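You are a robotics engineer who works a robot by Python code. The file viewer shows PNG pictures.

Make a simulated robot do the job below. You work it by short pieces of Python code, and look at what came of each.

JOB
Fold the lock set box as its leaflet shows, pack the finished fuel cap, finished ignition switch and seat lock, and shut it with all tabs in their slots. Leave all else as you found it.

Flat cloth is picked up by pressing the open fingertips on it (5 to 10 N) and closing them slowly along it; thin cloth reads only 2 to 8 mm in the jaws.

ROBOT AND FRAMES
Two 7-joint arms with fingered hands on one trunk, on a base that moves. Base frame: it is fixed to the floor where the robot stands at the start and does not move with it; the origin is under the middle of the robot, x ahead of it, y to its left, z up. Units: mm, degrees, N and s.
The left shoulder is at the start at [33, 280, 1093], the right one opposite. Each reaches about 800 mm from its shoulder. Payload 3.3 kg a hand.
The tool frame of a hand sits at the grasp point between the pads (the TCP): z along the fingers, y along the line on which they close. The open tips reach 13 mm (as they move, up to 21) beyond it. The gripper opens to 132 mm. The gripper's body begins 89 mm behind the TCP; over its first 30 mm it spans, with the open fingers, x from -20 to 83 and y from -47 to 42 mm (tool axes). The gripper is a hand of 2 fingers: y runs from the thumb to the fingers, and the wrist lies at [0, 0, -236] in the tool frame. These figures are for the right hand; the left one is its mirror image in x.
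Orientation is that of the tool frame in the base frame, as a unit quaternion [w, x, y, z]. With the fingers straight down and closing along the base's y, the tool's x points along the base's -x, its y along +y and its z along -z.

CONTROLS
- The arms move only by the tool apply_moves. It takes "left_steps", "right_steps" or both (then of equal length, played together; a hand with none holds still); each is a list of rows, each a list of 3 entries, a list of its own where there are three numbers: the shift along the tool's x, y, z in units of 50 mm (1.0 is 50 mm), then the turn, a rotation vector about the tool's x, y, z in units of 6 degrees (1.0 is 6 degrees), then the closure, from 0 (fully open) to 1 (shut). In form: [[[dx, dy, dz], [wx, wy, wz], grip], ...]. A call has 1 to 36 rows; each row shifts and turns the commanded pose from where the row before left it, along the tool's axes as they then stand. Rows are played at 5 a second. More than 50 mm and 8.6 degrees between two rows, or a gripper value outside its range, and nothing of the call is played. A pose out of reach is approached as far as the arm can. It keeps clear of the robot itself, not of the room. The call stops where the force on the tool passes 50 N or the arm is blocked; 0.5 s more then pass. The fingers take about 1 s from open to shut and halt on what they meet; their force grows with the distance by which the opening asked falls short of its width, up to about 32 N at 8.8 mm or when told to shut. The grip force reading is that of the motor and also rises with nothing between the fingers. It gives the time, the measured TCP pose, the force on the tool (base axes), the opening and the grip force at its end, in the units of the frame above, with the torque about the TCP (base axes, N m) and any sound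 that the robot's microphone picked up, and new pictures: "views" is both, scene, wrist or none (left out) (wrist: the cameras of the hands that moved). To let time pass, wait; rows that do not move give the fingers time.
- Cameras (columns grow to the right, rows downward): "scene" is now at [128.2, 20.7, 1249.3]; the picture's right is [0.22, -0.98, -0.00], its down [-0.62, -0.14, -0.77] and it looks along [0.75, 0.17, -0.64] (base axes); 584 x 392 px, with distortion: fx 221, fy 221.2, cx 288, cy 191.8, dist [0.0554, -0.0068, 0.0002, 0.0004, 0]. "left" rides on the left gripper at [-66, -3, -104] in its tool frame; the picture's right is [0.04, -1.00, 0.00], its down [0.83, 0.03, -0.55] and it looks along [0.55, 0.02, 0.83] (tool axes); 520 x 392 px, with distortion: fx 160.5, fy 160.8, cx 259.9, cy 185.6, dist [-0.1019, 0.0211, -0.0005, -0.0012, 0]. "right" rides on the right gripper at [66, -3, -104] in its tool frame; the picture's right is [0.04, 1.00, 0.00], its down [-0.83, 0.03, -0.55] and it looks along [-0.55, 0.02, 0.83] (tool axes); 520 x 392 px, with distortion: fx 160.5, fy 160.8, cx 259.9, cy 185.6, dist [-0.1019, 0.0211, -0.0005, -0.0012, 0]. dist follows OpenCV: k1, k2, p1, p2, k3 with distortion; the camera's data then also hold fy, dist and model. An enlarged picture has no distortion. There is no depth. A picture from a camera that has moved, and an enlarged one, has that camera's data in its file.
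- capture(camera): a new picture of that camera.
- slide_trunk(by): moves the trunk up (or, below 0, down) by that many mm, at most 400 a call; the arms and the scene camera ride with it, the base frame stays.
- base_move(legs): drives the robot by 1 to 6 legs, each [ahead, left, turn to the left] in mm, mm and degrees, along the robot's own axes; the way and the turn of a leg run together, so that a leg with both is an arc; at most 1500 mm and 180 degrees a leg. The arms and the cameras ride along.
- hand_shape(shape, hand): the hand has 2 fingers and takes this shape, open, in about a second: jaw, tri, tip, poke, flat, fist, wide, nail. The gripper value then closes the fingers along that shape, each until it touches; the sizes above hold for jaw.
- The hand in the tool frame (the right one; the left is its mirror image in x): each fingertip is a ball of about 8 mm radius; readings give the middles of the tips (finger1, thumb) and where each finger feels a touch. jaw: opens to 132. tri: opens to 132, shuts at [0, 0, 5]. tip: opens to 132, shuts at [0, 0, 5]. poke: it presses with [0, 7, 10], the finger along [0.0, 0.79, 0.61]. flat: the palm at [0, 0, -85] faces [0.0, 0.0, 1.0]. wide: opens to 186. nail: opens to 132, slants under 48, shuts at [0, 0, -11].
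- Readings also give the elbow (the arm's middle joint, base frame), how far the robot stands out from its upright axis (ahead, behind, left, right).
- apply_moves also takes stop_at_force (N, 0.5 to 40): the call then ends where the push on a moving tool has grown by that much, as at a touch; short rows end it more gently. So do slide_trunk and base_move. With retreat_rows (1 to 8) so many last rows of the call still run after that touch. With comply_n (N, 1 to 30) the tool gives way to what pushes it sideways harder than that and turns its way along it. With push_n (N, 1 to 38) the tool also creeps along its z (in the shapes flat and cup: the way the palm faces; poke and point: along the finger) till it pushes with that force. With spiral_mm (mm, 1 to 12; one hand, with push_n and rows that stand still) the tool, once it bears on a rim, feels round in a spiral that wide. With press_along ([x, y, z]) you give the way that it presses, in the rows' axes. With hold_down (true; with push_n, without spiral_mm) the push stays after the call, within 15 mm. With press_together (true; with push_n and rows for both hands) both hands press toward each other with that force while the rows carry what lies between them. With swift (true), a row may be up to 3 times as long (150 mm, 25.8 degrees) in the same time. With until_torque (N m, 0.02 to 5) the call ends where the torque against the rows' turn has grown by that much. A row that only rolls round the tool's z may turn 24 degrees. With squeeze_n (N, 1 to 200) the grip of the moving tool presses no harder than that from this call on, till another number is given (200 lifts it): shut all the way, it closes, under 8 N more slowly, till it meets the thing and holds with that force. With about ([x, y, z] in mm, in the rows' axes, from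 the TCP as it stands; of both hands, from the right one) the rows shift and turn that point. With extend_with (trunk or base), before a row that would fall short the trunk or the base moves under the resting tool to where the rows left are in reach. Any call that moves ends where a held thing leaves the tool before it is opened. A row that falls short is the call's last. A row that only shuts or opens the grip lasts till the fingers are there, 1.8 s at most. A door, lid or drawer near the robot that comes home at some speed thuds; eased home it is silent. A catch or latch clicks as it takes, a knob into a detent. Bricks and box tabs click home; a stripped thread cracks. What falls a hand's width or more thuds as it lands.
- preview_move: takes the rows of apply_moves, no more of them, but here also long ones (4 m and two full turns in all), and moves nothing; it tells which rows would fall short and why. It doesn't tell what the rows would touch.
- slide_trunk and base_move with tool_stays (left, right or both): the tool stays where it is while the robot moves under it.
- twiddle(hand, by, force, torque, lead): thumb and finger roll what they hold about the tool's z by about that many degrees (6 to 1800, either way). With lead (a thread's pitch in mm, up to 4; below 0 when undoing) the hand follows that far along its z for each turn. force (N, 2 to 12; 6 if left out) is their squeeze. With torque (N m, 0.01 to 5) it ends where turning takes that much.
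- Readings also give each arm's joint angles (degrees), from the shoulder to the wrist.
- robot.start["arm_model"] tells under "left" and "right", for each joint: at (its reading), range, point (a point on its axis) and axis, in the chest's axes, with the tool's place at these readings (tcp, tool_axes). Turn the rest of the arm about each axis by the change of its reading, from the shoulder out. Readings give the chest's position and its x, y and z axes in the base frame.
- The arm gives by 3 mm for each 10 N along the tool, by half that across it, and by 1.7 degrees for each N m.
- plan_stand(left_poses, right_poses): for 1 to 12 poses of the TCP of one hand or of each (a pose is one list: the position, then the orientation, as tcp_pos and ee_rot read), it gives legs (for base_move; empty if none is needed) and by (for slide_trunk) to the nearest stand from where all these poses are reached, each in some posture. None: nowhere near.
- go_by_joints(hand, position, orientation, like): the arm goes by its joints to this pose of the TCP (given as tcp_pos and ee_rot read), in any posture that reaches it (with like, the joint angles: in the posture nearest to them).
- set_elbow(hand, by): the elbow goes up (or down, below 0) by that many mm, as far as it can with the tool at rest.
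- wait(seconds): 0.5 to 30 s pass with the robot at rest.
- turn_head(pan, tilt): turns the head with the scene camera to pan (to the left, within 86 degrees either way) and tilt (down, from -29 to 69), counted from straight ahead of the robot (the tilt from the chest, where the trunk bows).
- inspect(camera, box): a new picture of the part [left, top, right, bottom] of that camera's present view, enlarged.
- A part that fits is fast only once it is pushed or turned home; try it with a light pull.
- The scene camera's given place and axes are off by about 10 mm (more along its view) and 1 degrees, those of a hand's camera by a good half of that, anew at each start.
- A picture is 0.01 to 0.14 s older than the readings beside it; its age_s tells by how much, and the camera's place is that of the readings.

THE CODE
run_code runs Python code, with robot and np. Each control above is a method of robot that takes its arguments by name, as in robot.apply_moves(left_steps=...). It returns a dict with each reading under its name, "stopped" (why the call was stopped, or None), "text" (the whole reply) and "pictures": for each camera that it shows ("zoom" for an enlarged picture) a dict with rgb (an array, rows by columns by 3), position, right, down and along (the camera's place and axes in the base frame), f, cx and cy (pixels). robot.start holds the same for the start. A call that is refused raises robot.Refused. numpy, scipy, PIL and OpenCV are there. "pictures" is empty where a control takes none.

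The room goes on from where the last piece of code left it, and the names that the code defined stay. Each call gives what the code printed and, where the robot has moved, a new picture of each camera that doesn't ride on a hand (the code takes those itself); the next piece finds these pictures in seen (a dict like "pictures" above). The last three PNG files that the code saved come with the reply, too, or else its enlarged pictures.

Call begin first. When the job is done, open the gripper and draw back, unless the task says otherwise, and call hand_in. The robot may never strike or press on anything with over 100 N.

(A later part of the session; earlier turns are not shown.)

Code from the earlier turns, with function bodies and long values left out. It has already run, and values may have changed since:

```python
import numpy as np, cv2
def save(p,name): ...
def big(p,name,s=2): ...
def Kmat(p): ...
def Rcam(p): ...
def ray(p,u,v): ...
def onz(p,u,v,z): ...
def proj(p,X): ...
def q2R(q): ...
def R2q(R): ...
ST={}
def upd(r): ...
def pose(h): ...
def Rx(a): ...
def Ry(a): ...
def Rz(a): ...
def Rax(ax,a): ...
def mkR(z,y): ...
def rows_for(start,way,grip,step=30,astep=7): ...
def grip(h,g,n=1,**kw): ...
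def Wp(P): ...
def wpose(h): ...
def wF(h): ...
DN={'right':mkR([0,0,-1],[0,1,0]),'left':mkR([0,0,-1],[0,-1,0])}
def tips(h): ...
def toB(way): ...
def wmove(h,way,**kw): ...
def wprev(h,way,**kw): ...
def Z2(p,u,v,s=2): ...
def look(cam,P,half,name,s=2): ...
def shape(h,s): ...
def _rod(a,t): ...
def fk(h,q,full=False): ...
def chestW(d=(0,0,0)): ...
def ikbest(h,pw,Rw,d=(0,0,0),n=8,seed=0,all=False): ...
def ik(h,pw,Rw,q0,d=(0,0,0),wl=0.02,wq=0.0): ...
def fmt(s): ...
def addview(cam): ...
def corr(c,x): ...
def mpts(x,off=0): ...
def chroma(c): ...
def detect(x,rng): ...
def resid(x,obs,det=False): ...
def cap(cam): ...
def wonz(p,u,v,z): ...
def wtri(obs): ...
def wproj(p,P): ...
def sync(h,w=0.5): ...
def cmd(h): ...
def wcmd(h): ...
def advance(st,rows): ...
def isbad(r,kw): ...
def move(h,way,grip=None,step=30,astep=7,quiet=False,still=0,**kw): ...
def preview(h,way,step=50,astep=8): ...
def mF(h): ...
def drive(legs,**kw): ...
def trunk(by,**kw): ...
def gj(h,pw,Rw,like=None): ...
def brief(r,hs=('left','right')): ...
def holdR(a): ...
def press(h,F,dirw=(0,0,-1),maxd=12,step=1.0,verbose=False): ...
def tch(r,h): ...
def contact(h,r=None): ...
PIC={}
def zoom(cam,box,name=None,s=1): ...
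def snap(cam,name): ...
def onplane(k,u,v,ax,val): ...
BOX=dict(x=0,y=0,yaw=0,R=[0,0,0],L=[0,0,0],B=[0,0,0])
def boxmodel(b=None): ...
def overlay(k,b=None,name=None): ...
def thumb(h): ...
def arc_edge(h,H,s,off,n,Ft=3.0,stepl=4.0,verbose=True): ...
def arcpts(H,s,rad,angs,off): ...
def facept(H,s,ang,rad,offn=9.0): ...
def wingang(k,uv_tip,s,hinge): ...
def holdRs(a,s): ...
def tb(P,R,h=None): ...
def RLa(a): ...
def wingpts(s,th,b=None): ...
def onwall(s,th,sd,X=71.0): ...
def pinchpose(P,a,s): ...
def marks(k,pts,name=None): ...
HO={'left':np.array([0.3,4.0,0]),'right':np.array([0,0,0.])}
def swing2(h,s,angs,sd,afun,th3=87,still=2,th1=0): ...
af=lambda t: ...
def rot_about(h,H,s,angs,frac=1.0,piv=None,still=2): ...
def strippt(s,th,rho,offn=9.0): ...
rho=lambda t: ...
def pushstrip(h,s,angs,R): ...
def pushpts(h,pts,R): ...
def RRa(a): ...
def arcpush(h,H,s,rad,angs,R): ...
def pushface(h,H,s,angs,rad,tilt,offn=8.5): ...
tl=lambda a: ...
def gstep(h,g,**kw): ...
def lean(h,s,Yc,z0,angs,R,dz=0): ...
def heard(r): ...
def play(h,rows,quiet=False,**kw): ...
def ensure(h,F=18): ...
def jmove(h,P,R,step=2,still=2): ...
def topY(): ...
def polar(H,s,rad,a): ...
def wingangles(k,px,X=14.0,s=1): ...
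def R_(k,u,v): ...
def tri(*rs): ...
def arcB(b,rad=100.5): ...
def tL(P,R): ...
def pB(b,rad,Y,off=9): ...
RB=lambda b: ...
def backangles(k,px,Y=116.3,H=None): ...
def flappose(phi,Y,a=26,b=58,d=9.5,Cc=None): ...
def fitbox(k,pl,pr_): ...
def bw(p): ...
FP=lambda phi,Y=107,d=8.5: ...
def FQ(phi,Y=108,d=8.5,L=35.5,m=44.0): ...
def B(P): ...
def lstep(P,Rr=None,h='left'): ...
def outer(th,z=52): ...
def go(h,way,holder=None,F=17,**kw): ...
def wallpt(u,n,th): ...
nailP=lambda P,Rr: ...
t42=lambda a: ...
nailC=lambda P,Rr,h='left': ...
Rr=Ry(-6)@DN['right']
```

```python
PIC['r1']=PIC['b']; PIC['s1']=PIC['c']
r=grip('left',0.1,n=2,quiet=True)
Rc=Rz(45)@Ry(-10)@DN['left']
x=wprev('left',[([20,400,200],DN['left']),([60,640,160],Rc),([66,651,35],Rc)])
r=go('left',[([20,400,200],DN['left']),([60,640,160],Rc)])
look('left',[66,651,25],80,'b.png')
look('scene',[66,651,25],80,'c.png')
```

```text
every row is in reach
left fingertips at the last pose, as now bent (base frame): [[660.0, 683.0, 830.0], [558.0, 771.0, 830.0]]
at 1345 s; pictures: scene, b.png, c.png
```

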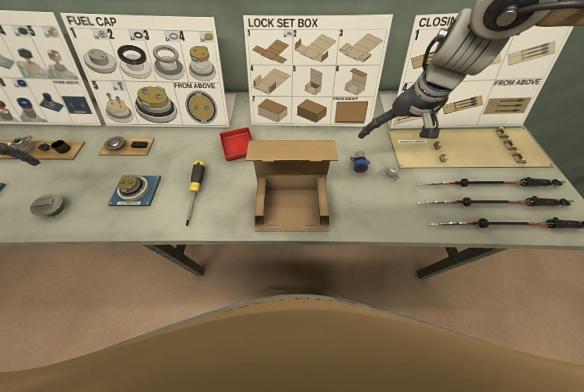

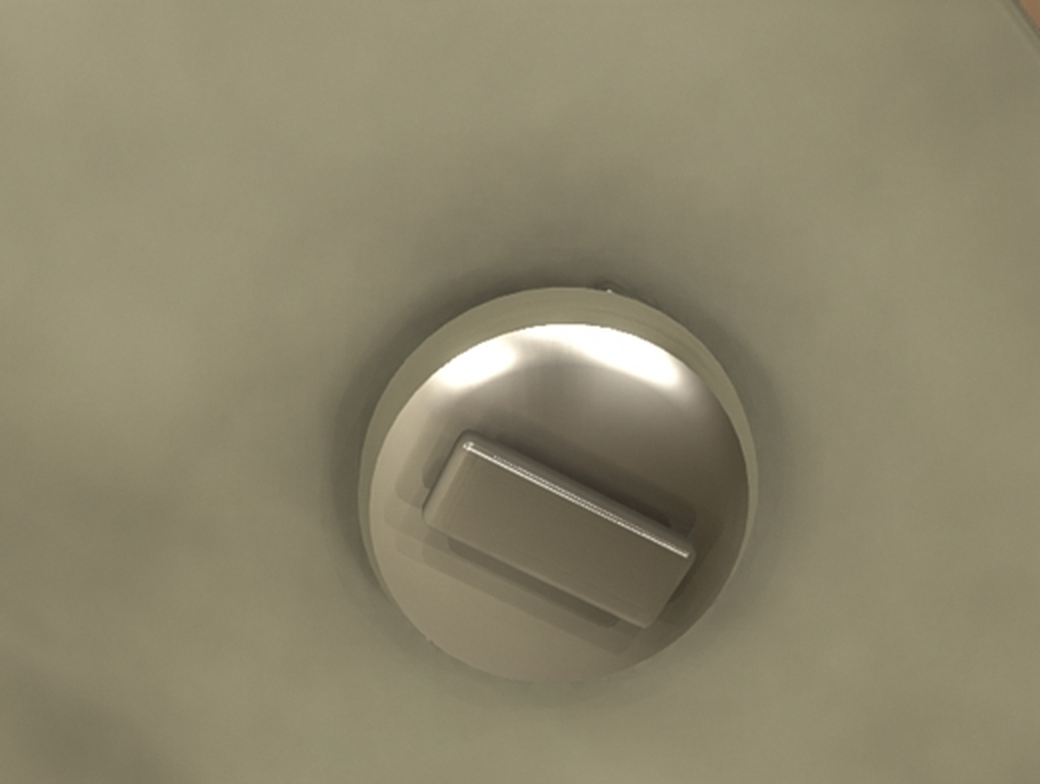

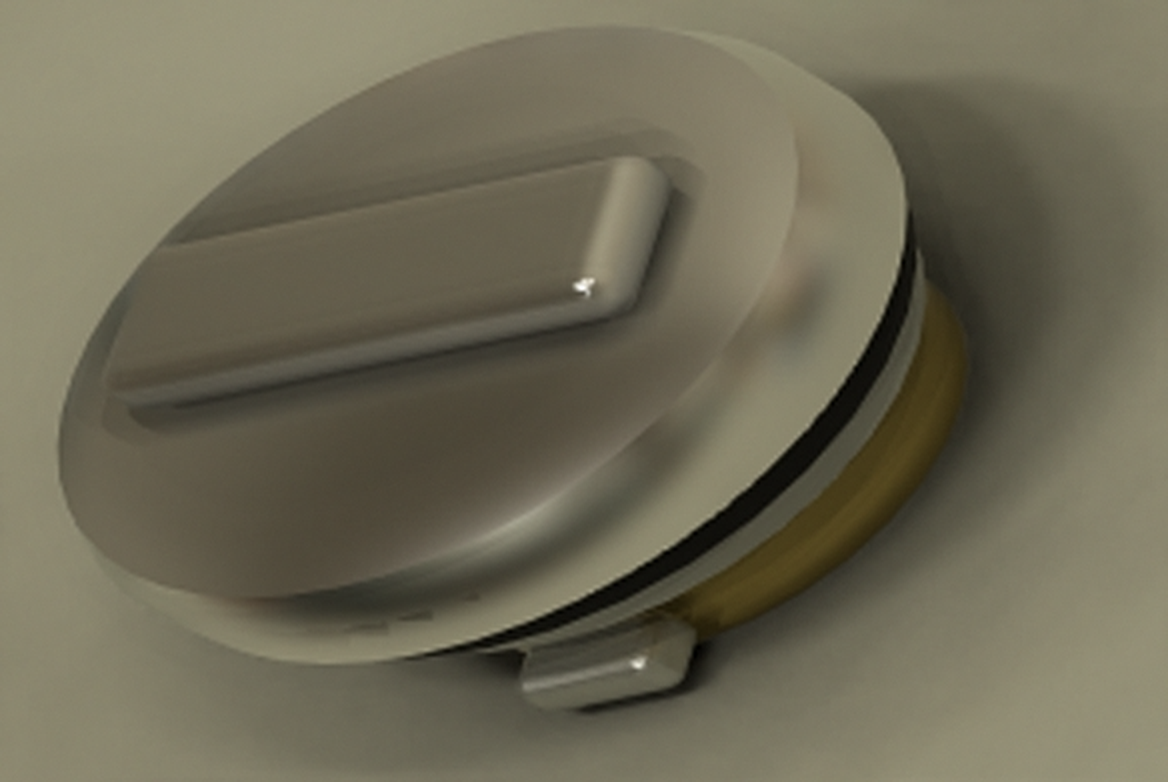

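```python
for n,c,b in [('b1',(588,288),(468,445)),('b2',(620,162),(430,516)),('b3',(113,386),(688,554))]:
    print(n,tri(R_('c',*c),R_('b',*b)))
def circfit(k,px,z):
    P=np.array([onplane(k,u,v,2,z)[:2] for u,v in px]); A_=np.c_[2*P,np.ones(len(P))]; s=np.linalg.lstsq(A_,(P**2).sum(1),rcond=None)[0]
    rad=np.sqrt(s[2]+s[0]**2+s[1]**2); return np.round(s[:2],1),round(rad,1),round(float(np.std(np.linalg.norm(P-s[:2],axis=1))),2)
topc=[(59,450),(100,560),(260,598),(480,545),(690,398),(797,175),(720,48),(600,26),(400,68),(200,205)]
topb=[(370,500),(400,405),(470,348),(570,323),(690,368),(749,490),(715,605),(600,678),(480,668),(395,598)]
for z in (28,32,36,40): print(z,circfit('c',topc,z),circfit('b',topb,z))
lowc=[(905,200),(850,358),(700,525),(520,620),(330,663),(200,630)]
lowb=[(360,500),(380,400),(450,325),(570,287),(680,325),(757,470)]
for z in (16,20,24,28): print(z,circfit('c',lowc,z),circfit('b',lowb,z))
```

```text
b1 (array([ 72.5, 646.8,  32.7]), [0.1, 0.1])
b2 (array([ 84.7, 649.5,  34.1]), [0.2, 0.2])
b3 (array([ 62.3, 684.7,  32.7]), [0.2, 0.2])
28 (array([ 73. , 665.8]), np.float64(30.3), 0.35) (array([ 73.5, 667.1]), np.float64(30.4), 0.26)
32 (array([ 70.9, 660.9]), np.float64(30.0), 0.34) (array([ 72.2, 665.6]), np.float64(29.8), 0.26)
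36 (array([ 68.7, 656. ]), np.float64(29.8), 0.34) (array([ 70.9, 664. ]), np.float64(29.3), 0.25)
40 (array([ 66.5, 651.1]), np.float64(29.6), 0.34) (array([ 69.6, 662.5]), np.float64(28.7), 0.25)
16 (array([ 74.8, 669.5]), np.float64(32.1), 0.28) (array([ 74.6, 668.7]), np.float64(32.9), 0.14)
20 (array([ 72.6, 664.7]), np.float64(31.9), 0.28) (array([ 73.4, 667.2]), np.float64(32.4), 0.14)
24 (array([ 70.5, 659.8]), np.float64(31.7), 0.27) (array([ 72.1, 665.7]), np.float64(31.8), 0.14)
28 (array([ 68.3, 655. ]), np.float64(31.4), 0.27) (array([ 70.9, 664.2]), np.float64(31.2), 0.13)
at 1345 s; pictures: none, as the robot has not moved
```

```python
CAP=np.array([74.3,668.3])
r=grip('left',1.0,n=3,quiet=True); r=grip('right',1.0,n=3,quiet=True)
Rhl=Ry(-10)@holdRs(15,-1)
ph=bw([30,5,0])+HO['left']
x=wprev('left',[([20,400,200],DN['left']),([10,170,160],Rhl),(ph+[-10,0,120],Rhl),(ph+[0,0,25],Rhl)])
Rs=RRa(70)
x=wprev('right',[([150,-220,150],RRa(30)),(bw([115,-140,110]),Rs),(bw([122,-83,104]),Rs),(bw([175,-83,92]),Rs)])
```

```text
every row is in reach
left fingertips at the last pose, as now bent (base frame): [[621.0, 104.0, 820.0], [631.0, 105.0, 822.0]]
every row is in reach
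right fingertips at the last pose, as now bent (base frame): [[776.0, 29.0, 895.0], [777.0, 17.0, 861.0]]
at 1356 s; pictures: scene
```

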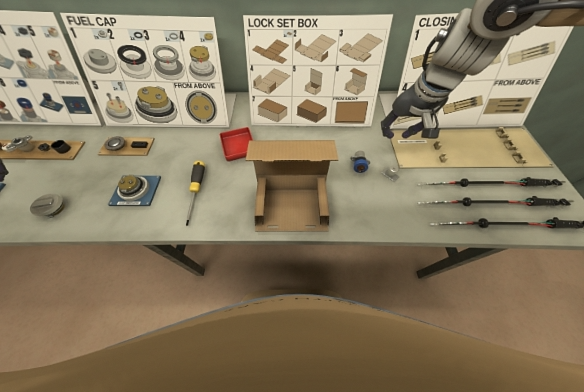

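```python
r=go('left',[([20,400,200],DN['left']),([0,170,160],Rhl),(ph+[-28,0,120],Rhl),(ph+[-5,0,50],Rhl),(ph+[0,0,23],Rhl)])
r=press('left',12,step=1.5)
r=grip('right',1.0,n=3,quiet=True); ensure('left',12)
r=go('right',[([150,-220,150],RRa(30)),(bw([115,-140,110]),Rs),(bw([120,-83,104]),Rs)],holder='left',F=12); print(tips('right'),mF('right'),mF('left'))
look('scene',[90,0,90],190,'a.png'); overlay('a')
look('right',[140,-70,100],80,'b.png')
```

```text
L t 1372.6 W [37.9 32.8 15.5] z [0.17, -0.26, -0.95] y [-0.98, -0.0, -0.17] F [-1.2 -0.  11.8] w 0.1 gf 32.2 J [93, 0, -123, 102, -43, -17, 5] tips [34.4 31.5 10.6] [43.6 31.9 12.5]
[array([127.4, -54. , 106.5]), array([126.1, -59.1,  98. ])] [ 0.5  0.5 -0.7] [-1.8  0.6 11.2]
at 1378 s; pictures: scene, a.png, b.png
```

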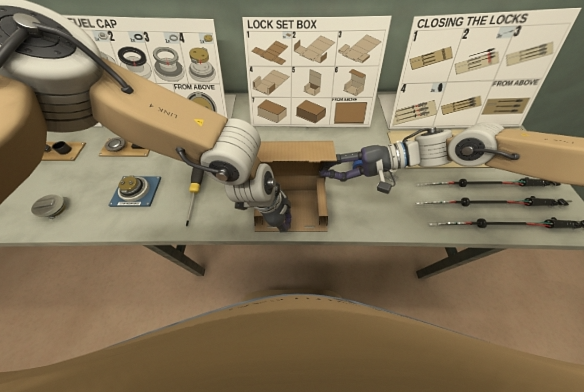

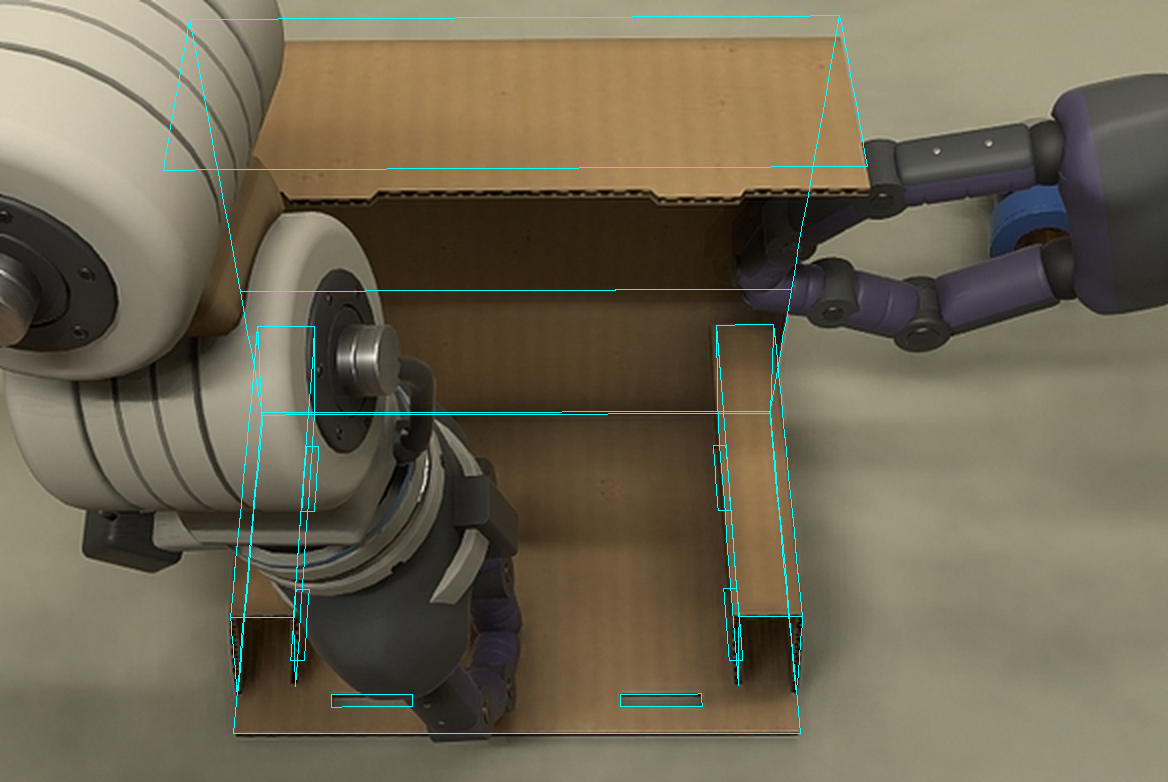

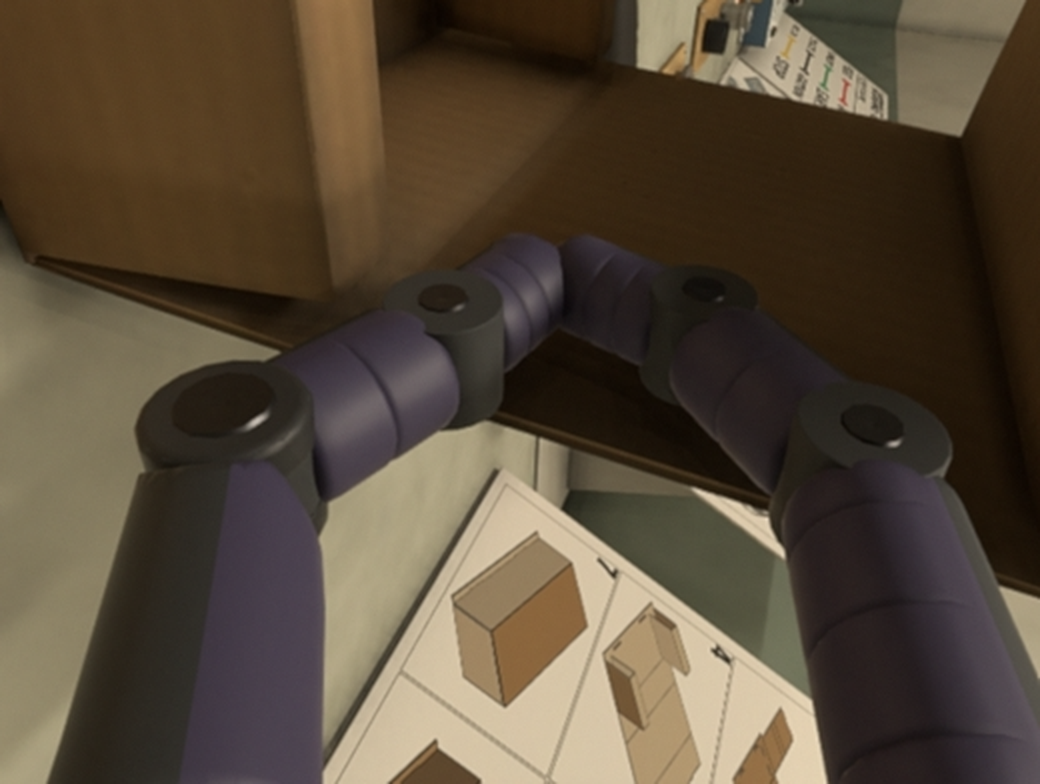

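```python
for X,z in ((135,104),(145,103),(155,101),(165,98),(171,96)):
    r=wmove('right',[(bw([X,-83,z]),Rs)],still=2,quiet=True,step=4); print(X,mF('right'),'hold',mF('left'),tch(r,'right'),heard(r),r['stopped'])
    if r['stopped'] or np.linalg.norm(mF('right'))>6: break
r=upd(robot.wait(seconds=4)); print(mF('right'))
r=go('right',[(bw([150,-85,102]),Rs),(bw([145,-150,112]),Rs)],holder='left',F=12,step=6)
BOX['B']=[64,1,91]
look('scene',[110,10,90],210,'a.png'); overlay('a')
look('right',[160,-70,100],120,'b.png'); overlay('b')
```

```text
135 [-1.1 -0.2 -0.3] hold [-1.5  0.3 11.8]  [] None
145 [-1.3 -0.3 -0.1] hold [-1.3  0.3 11.7]  [] None
155 [-1.4 -0.3  0.4] hold [-0.9  0.4 11. ]  [] None
165 [-1.8 -0.7  0.6] hold [-1.1  0.2 11.3]  [] None
171 [-1.7 -0.6  0.2] hold [-1.   0.6 11.2]  [] None
[-1.6 -0.4  0.4]
at 1391 s; pictures: scene, a.png, b.png
```

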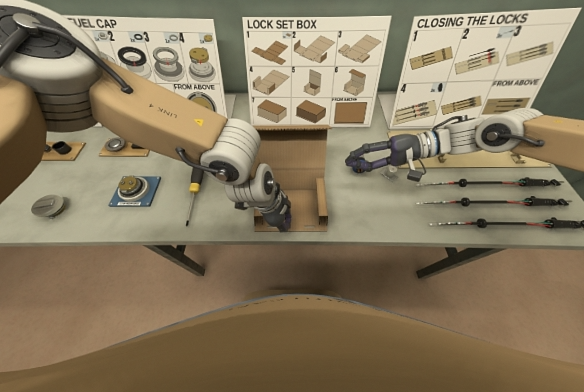

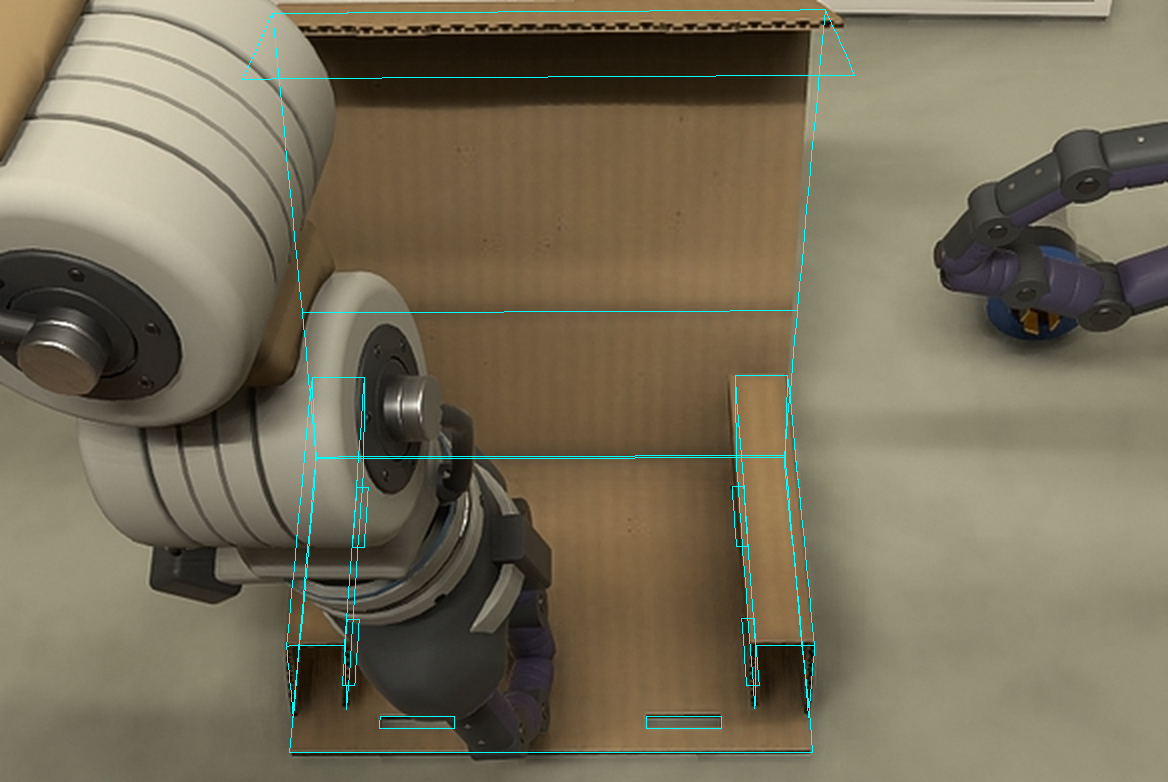

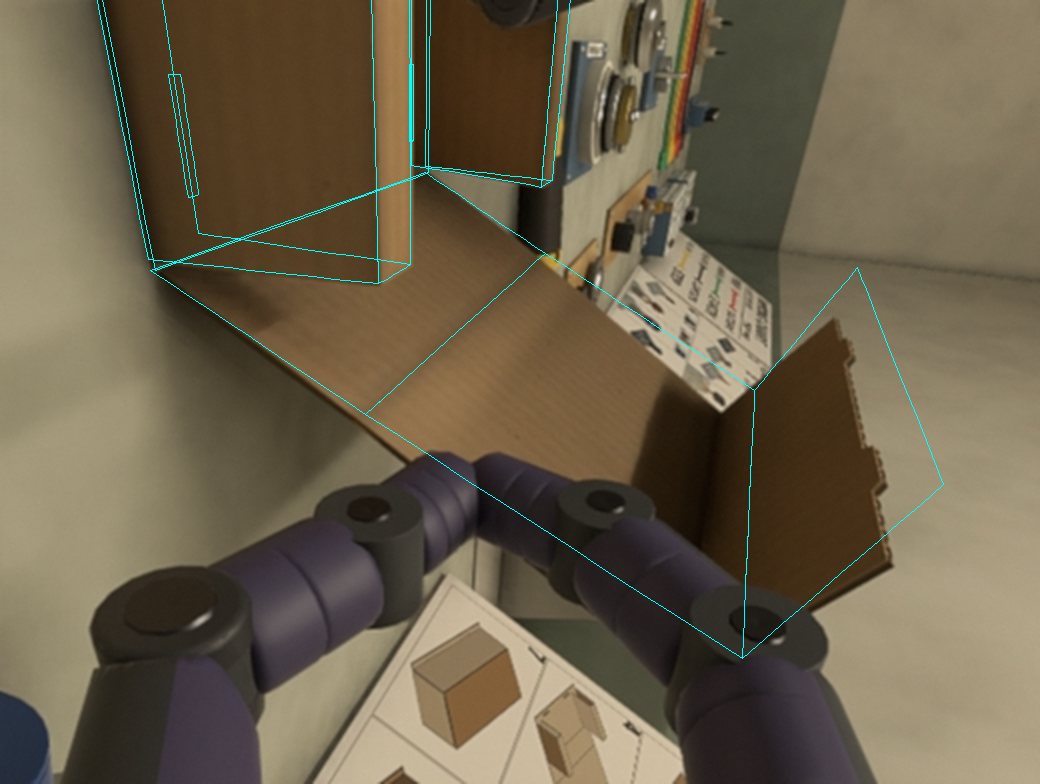

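```python
pm,_=wpose('left')
r=go('left',[(pm+[0,0,1],Rhl),(pm+[0,0,6],Rhl)],step=1.5); print(mF('left'))
r=upd(robot.wait(seconds=2)); print(mF('left'))
look('right',[70,-75,10],90,'b.png')
look('scene',[20,0,10],110,'a.png'); overlay('a')
```

```text
[0.5 0.1 0.2]
[-0.   0.  -0.1]
at 1396 s; pictures: scene, b.png, a.png
```

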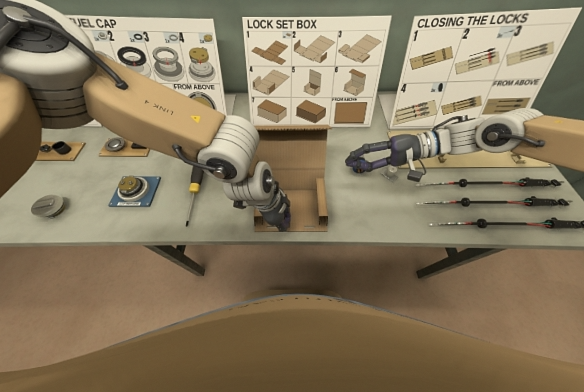

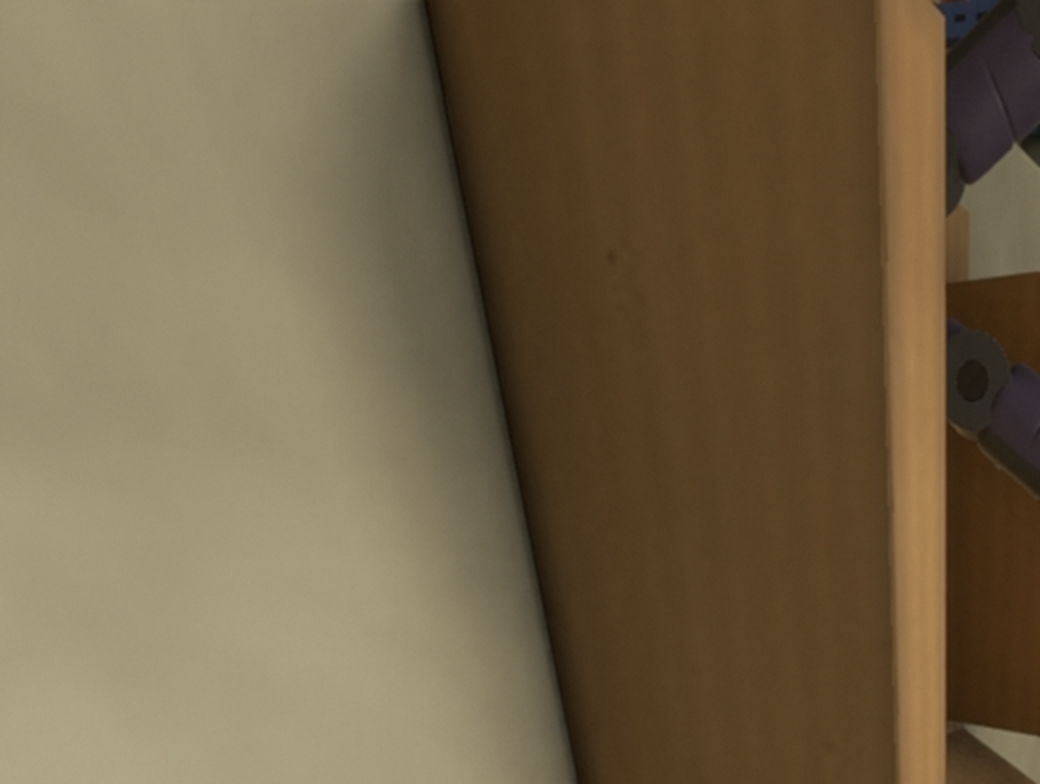

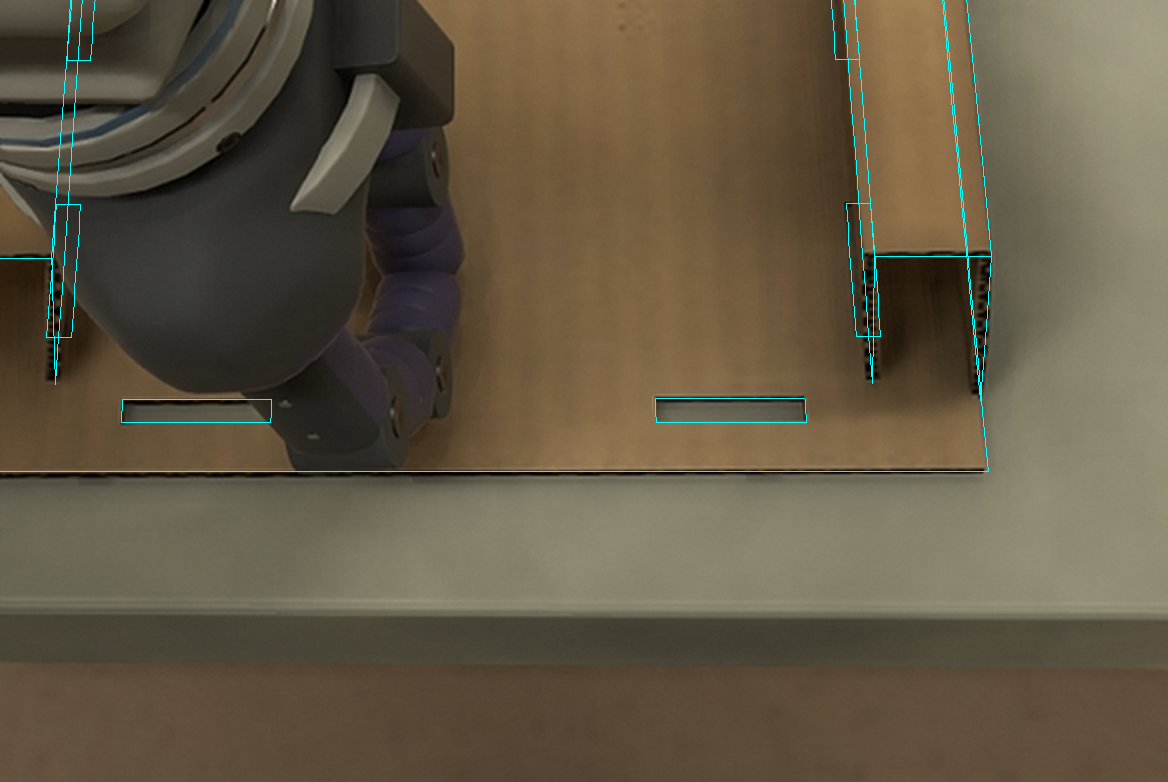

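```python
print(wpose('left')[0], wcmd('left')[0])
ph=bw([30,5,0])+HO['left']; print(ph)
p0,R0=wcmd('left')
go('left',[(np.array([ph[0]-5,ph[1],60]),R0),(np.array([ph[0]-28,ph[1],130]),R0),([0,170,170],R0),([20,400,200],DN['left'])],step=25)
print(wpose('left'))
look('scene',bw([80,0,30]),200,'a.png')
look('scene',[74,668,20],120,'b.png')
```

```text
[39.3 33.8 21.5] [38.2 32.7 21.4]
[37.6 30.9  0. ]
(array([ 18.4, 403.5, 200.3]), array([[ 1.,  0.,  0.],
       [ 0., -1.,  0.],
       [ 0.,  0., -1.]]))
at 1403 s; pictures: scene, a.png, b.png
```

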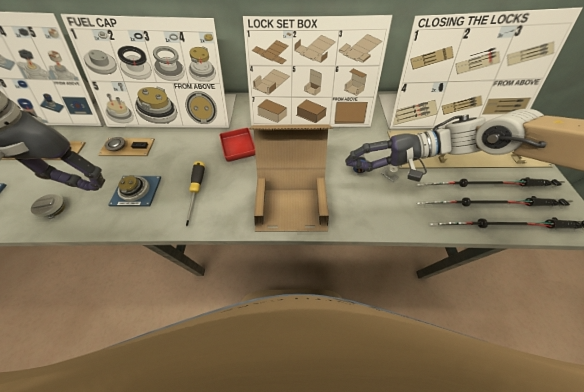

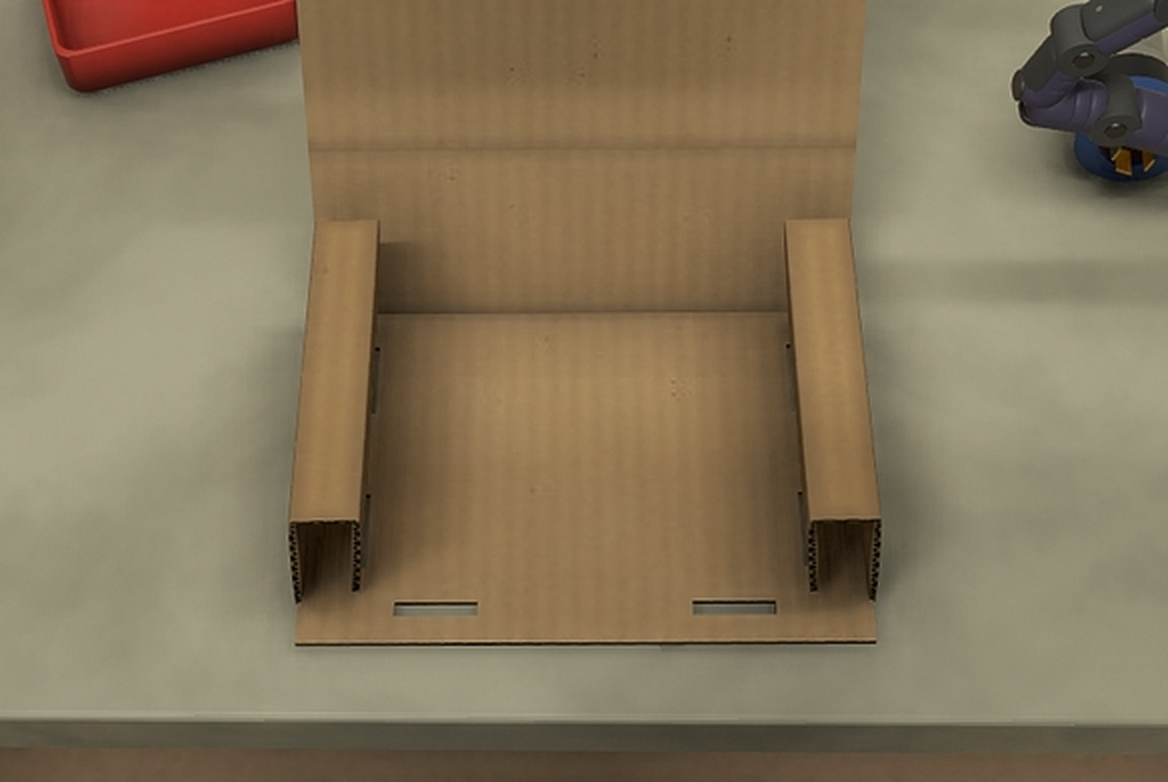

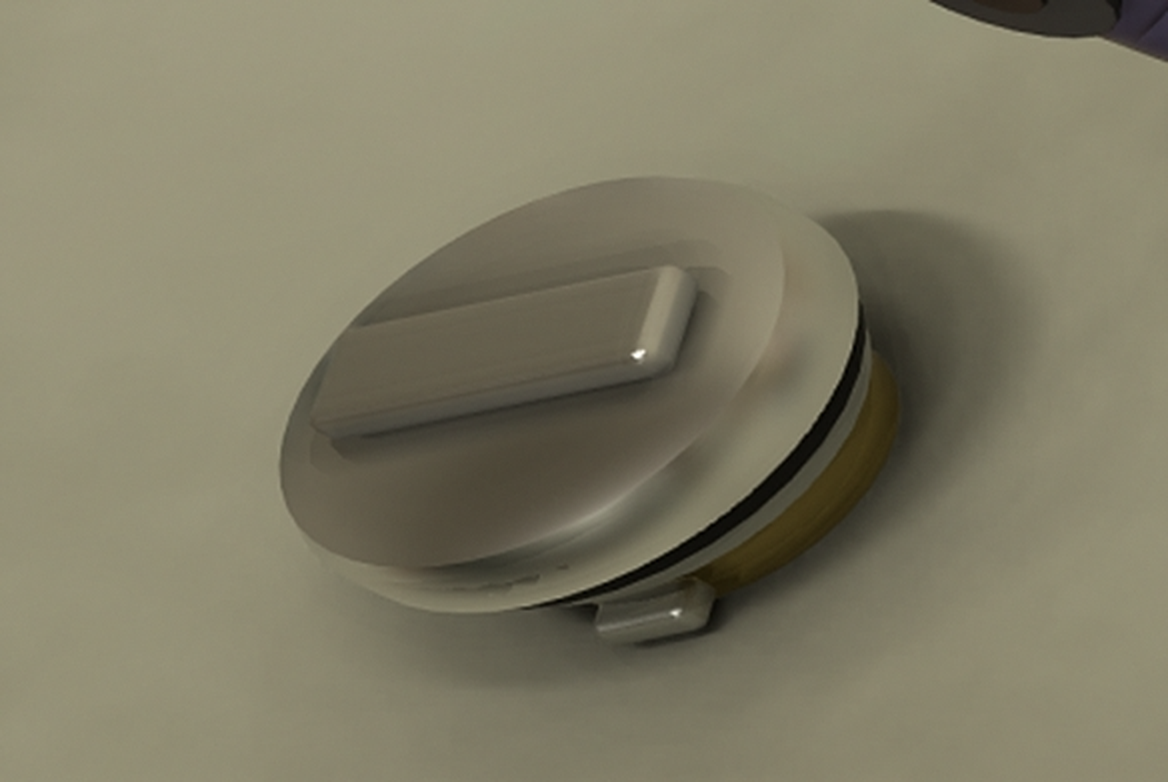

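```python
for a in (0,6,10):
    Rp=holdRs(a,-1)
    for th in (90,112,135):
        Rc=Rz(th)@Rp
        print('a',a,'th',th)
        r=wprev('left',[([74,668,140],Rc),([74,668,18],Rc),([74,668,140],Rc),([40,300,150],Rz(45)@Rp),(bw([40,36,130]),Rp),(bw([55,36,20]),Rp)])
        if r is not None: print(r if isinstance(r,str) else r['text'][:400])
```

```text
a 0 th 90
every row is in reach
left fingertips at the last pose, as now bent (base frame): [[642.0, 135.0, 816.0], [652.0, 135.0, 817.0]]
every row is in reach
left fingertips at the last pose, as now bent (base frame): [[642.0, 135.0, 816.0], [652.0, 135.0, 817.0]]
a 0 th 112
every row is in reach
left fingertips at the last pose, as now bent (base frame): [[642.0, 135.0, 816.0], [652.0, 136.0, 817.0]]
every row is in reach
left fingertips at the last pose, as now bent (base frame): [[642.0, 135.0, 816.0], [652.0, 136.0, 817.0]]
a 0 th 135
every row is in reach
left fingertips at the last pose, as now bent (base frame): [[642.0, 135.0, 816.0], [652.0, 135.0, 817.0]]
every row is in reach
left fingertips at the last pose, as now bent (base frame): [[642.0, 135.0, 816.0], [652.0, 135.0, 817.0]]
a 6 th 90
every row is in reach
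left fingertips at the last pose, as now bent (base frame): [[642.0, 134.0, 816.0], [652.0, 135.0, 817.0]]
every row is in reach
left fingertips at the last pose, as now bent (base frame): [[642.0, 134.0, 816.0], [652.0, 135.0, 817.0]]
a 6 th 112
every row is in reach
left fingertips at the last pose, as now bent (base frame): [[642.0, 134.0, 816.0], [652.0, 135.0, 817.0]]
every row is in reach
left fingertips at the last pose, as now bent (base frame): [[642.0, 134.0, 816.0], [652.0, 135.0, 817.0]]
a 6 th 135
every row is in reach
left fingertips at the last pose, as now bent (base frame): [[642.0, 134.0, 816.0], [652.0, 135.0, 817.0]]
every row is in reach
left fingertips at the last pose, as now bent (base frame): [[642.0, 134.0, 816.0], [652.0, 135.0, 817.0]]
a 10 th 90
every row is in reach
left fingertips at the last pose, as now bent (base frame): [[642.0, 134.0, 816.0], [652.0, 135.0, 817.0]]
every row is in reach
left fingertips at the last pose, as now bent (base frame): [[642.0, 134.0, 816.0], [652.0, 135.0, 817.0]]
a 10 th 112
every row is in reach
left fingertips at the last pose, as now bent (base frame): [[642.0, 134.0, 816.0], [652.0, 135.0, 817.0]]
every row is in reach
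left fingertips at the last pose, as now bent (base frame): [[642.0, 134.0, 816.0], [652.0, 135.0, 817.0]]
a 10 th 135
every row is in reach
left fingertips at the last pose, as now bent (base frame): [[641.0, 134.0, 816.0], [651.0, 135.0, 817.0]]
every row is in reach
left fingertips at the last pose, as now bent (base frame): [[641.0, 134.0, 816.0], [651.0, 135.0, 817.0]]
at 1403 s; pictures: scene
```

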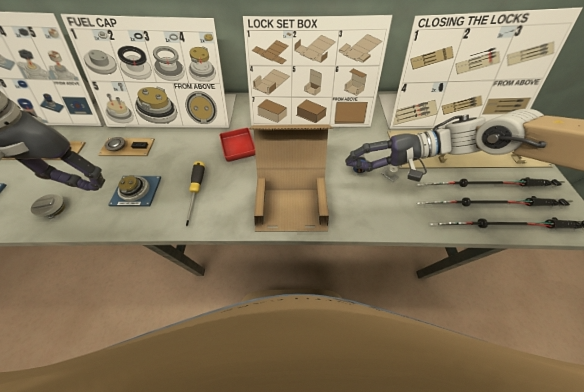

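```python
Rp=holdRs(0,-1); Rc=Rz(112)@Rp
go('left',[([74.3,668.3,130],Rc,0.3)],step=35)
print(wpose('left')[0],ST['left_width'],tips('left'))
go('left',[([74.3,668.3,70],Rc,0.3)],step=20)
print(wpose('left')[0],ST['left_width'],tips('left'))
look('left',[74,668,20],90,'a.png')
look('scene',[74,668,40],120,'b.png')
```

```text
[ 72.9 671.8 128.4] 89.6 [array([ 93.9, 620.6, 123.3]), array([ 52.1, 722.7, 123.5])]
[ 73.9 670.8  68.5] 89.6 [array([ 95. , 619.7,  63.4]), array([ 53.1, 721.7,  63.6])]
at 1408 s; pictures: scene, a.png, b.png
```

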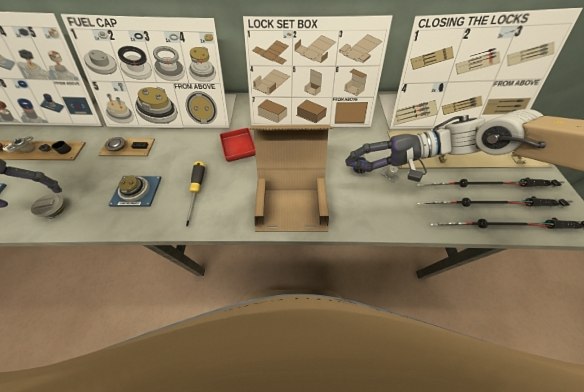

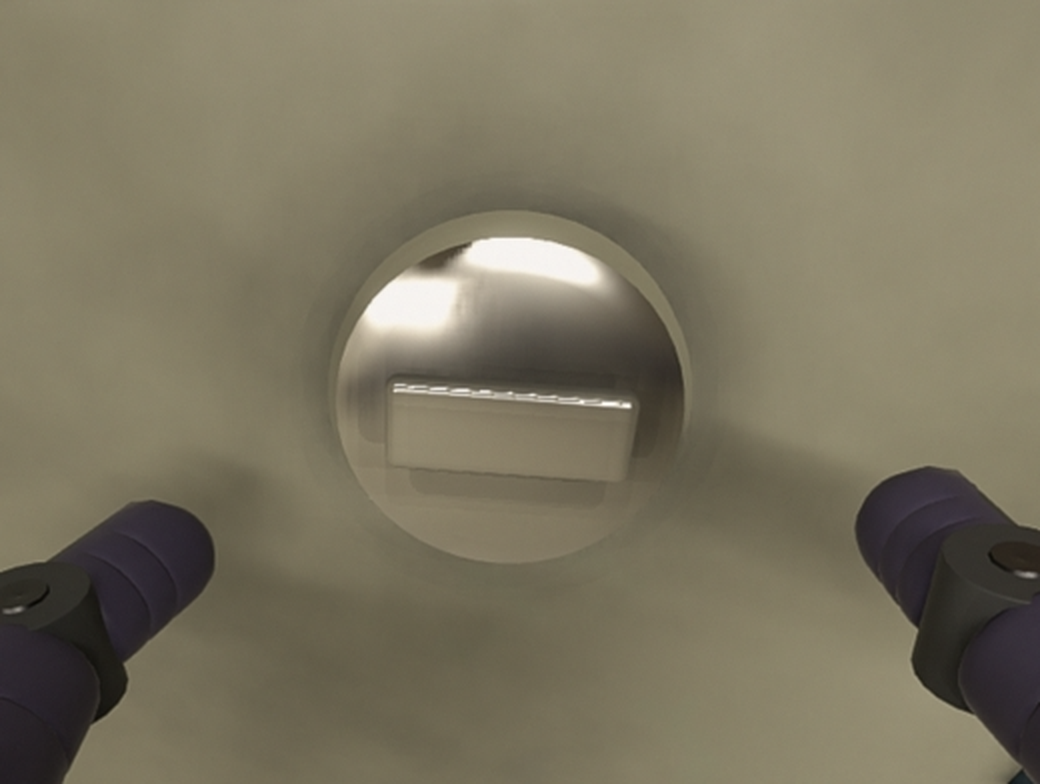

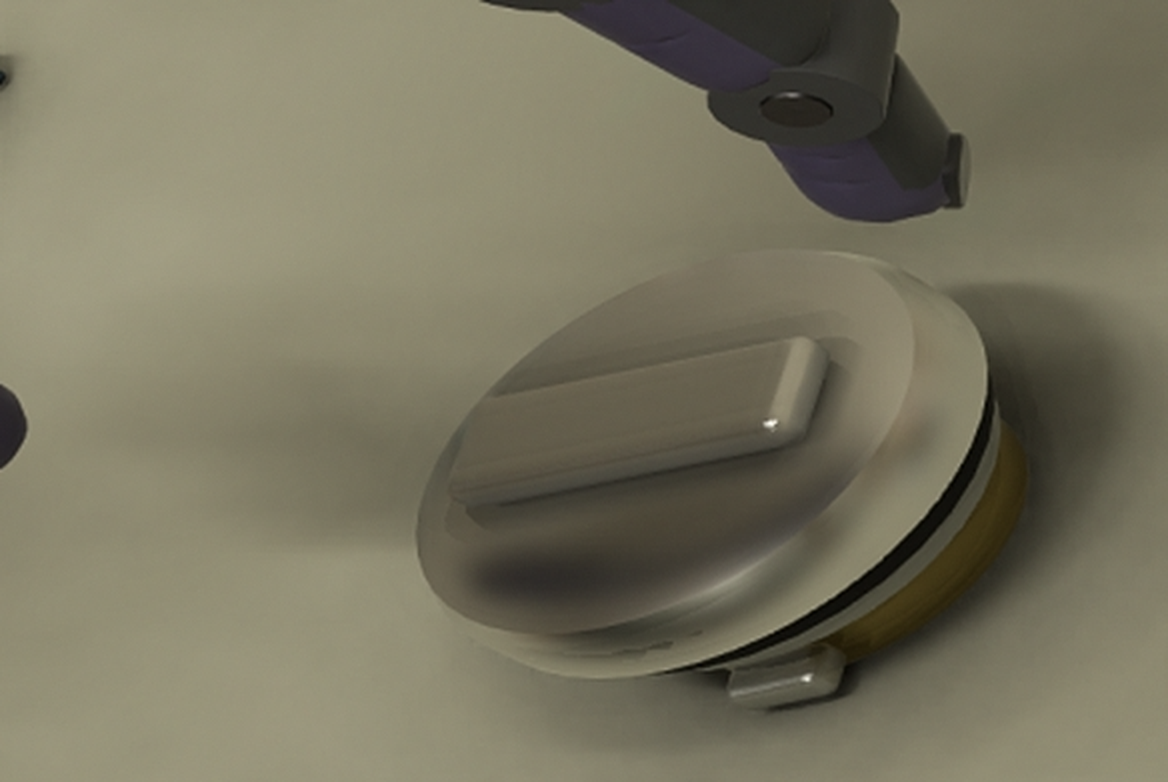

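```python
print(circfit('a',[(337,395),(512,237),(685,400),(512,563),(385,290),(632,280),(395,520),(640,505)],27))
print(circfit('a',[(330,390),(512,209),(690,380),(400,247),(630,250)],17))
print(wcmd('left')[0],wpose('left')[0])
```

```text
(array([ 73.5, 666.5]), np.float64(30.2), 0.23)
(array([ 74.3, 666.7]), np.float64(33.1), 0.16)
[ 74.3 668.3  70. ] [ 73.9 670.8  68.5]
at 1408 s; pictures: none, as the robot has not moved
```

```python
go('left',[([74.5,664.5,45],Rc,0.3),([74.5,664.5,22],Rc,0.3)],step=8)
print(wpose('left')[0],ST['left_width'],tips('left'),mF('left'))
look('left',[74,667,20],70,'a.png')
look('scene',[74,668,25],100,'b.png')
print([np.round((wproj(PIC['a'],np.array([t]))[0]+0.5)*2-0.5) for t in tips('left')])
```

```text
[ 73.  667.4  21.4] 89.6 [array([ 94.2, 616.3,  16.3]), array([ 52.2, 718.3,  16.5])] [ 0.2 -0.2 -0.3]
[array([144., 393.]), array([901., 359.])]
at 1411 s; pictures: scene, a.png, b.png
```

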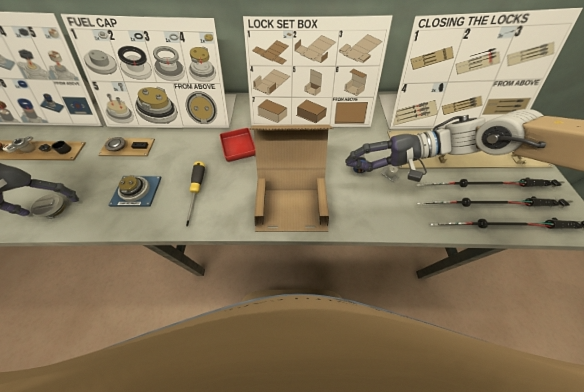

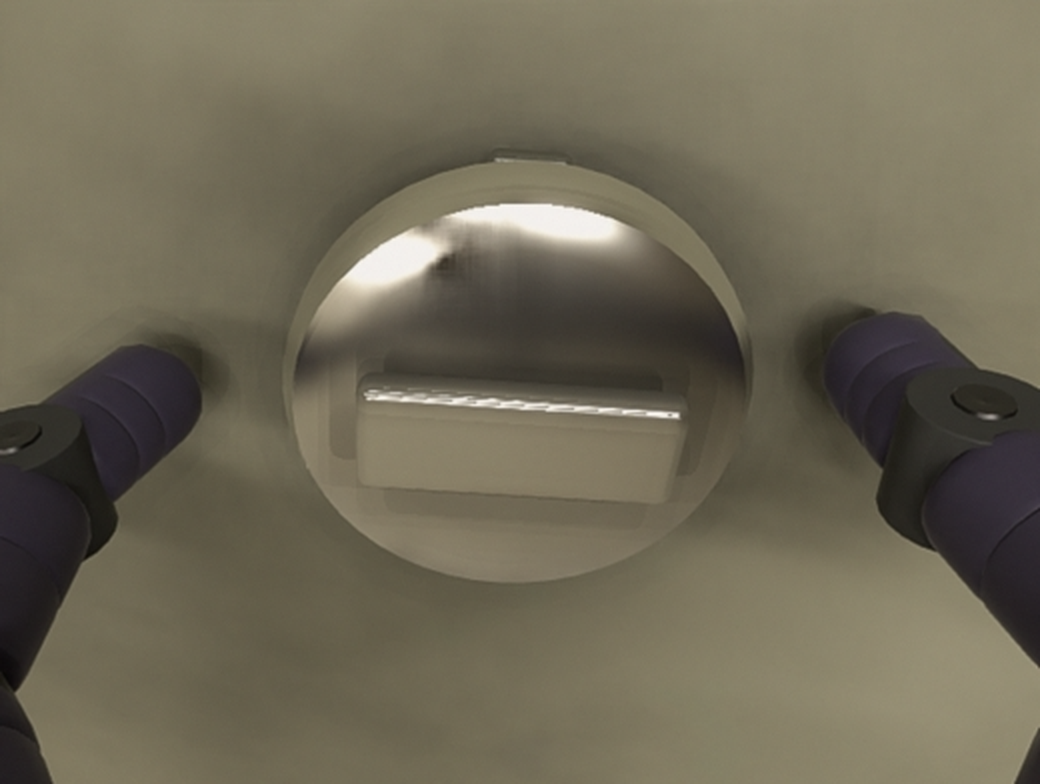

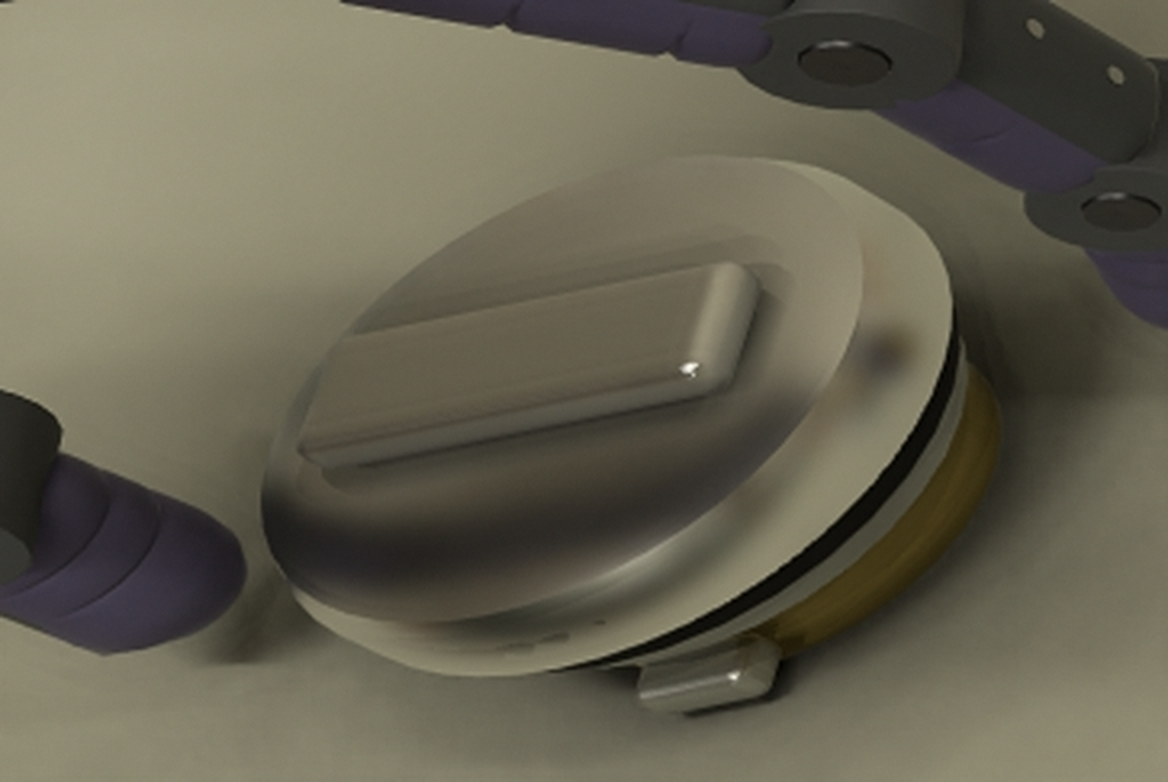

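```python
go('left',[([74.9,664.5,21.5],Rc,0.3)],step=8)
gstep('left',0.42,squeeze_n=18)
gstep('left',0.5)
gstep('left',1.0)
look('left',[74,667,20],70,'a.png')
r=wmove('left',[([74.9,664.5,45],Rc)],step=6,still=3,quiet=True); print(r['stopped'],ST['left_width'],mF('left'),tch(r,'left'),heard(r))
look('left',[74,667,40],70,'b.png')
look('scene',[74,668,40],100,'c.png')
```

```text
0.42 w 75.3 gf 0.0 [ 92.  624.1  16. ] [ 56.5 709.1  16.2] F [0.2 0.  0.1] hold [-0.2  0.  -0.1] 
0.5 w 66.9 gf 0.1 [ 89.6 628.1  16.2] [ 58.6 705.2  15.8] F [ 0.2 -0.   0. ] hold [0.1 0.1 0.1] 
1.0 w 57.1 gf 17.6 [ 87.9 632.6  15.1] [ 60.1 700.6  17. ] F [-0.3  0.6  0.1] hold [-0.  -0.3  0. ] left_touch: [[0.6, 31.5, 4.7], [-0.1, -32.2, 4.0]]
None 57.3 [-0.1 -0.1 -3. ] left_touch: [[0.4, 31.6, 5.0], [-0.5, -32.1, 4.7]] []
at 1417 s; pictures: scene, a.png, b.png, c.png
```

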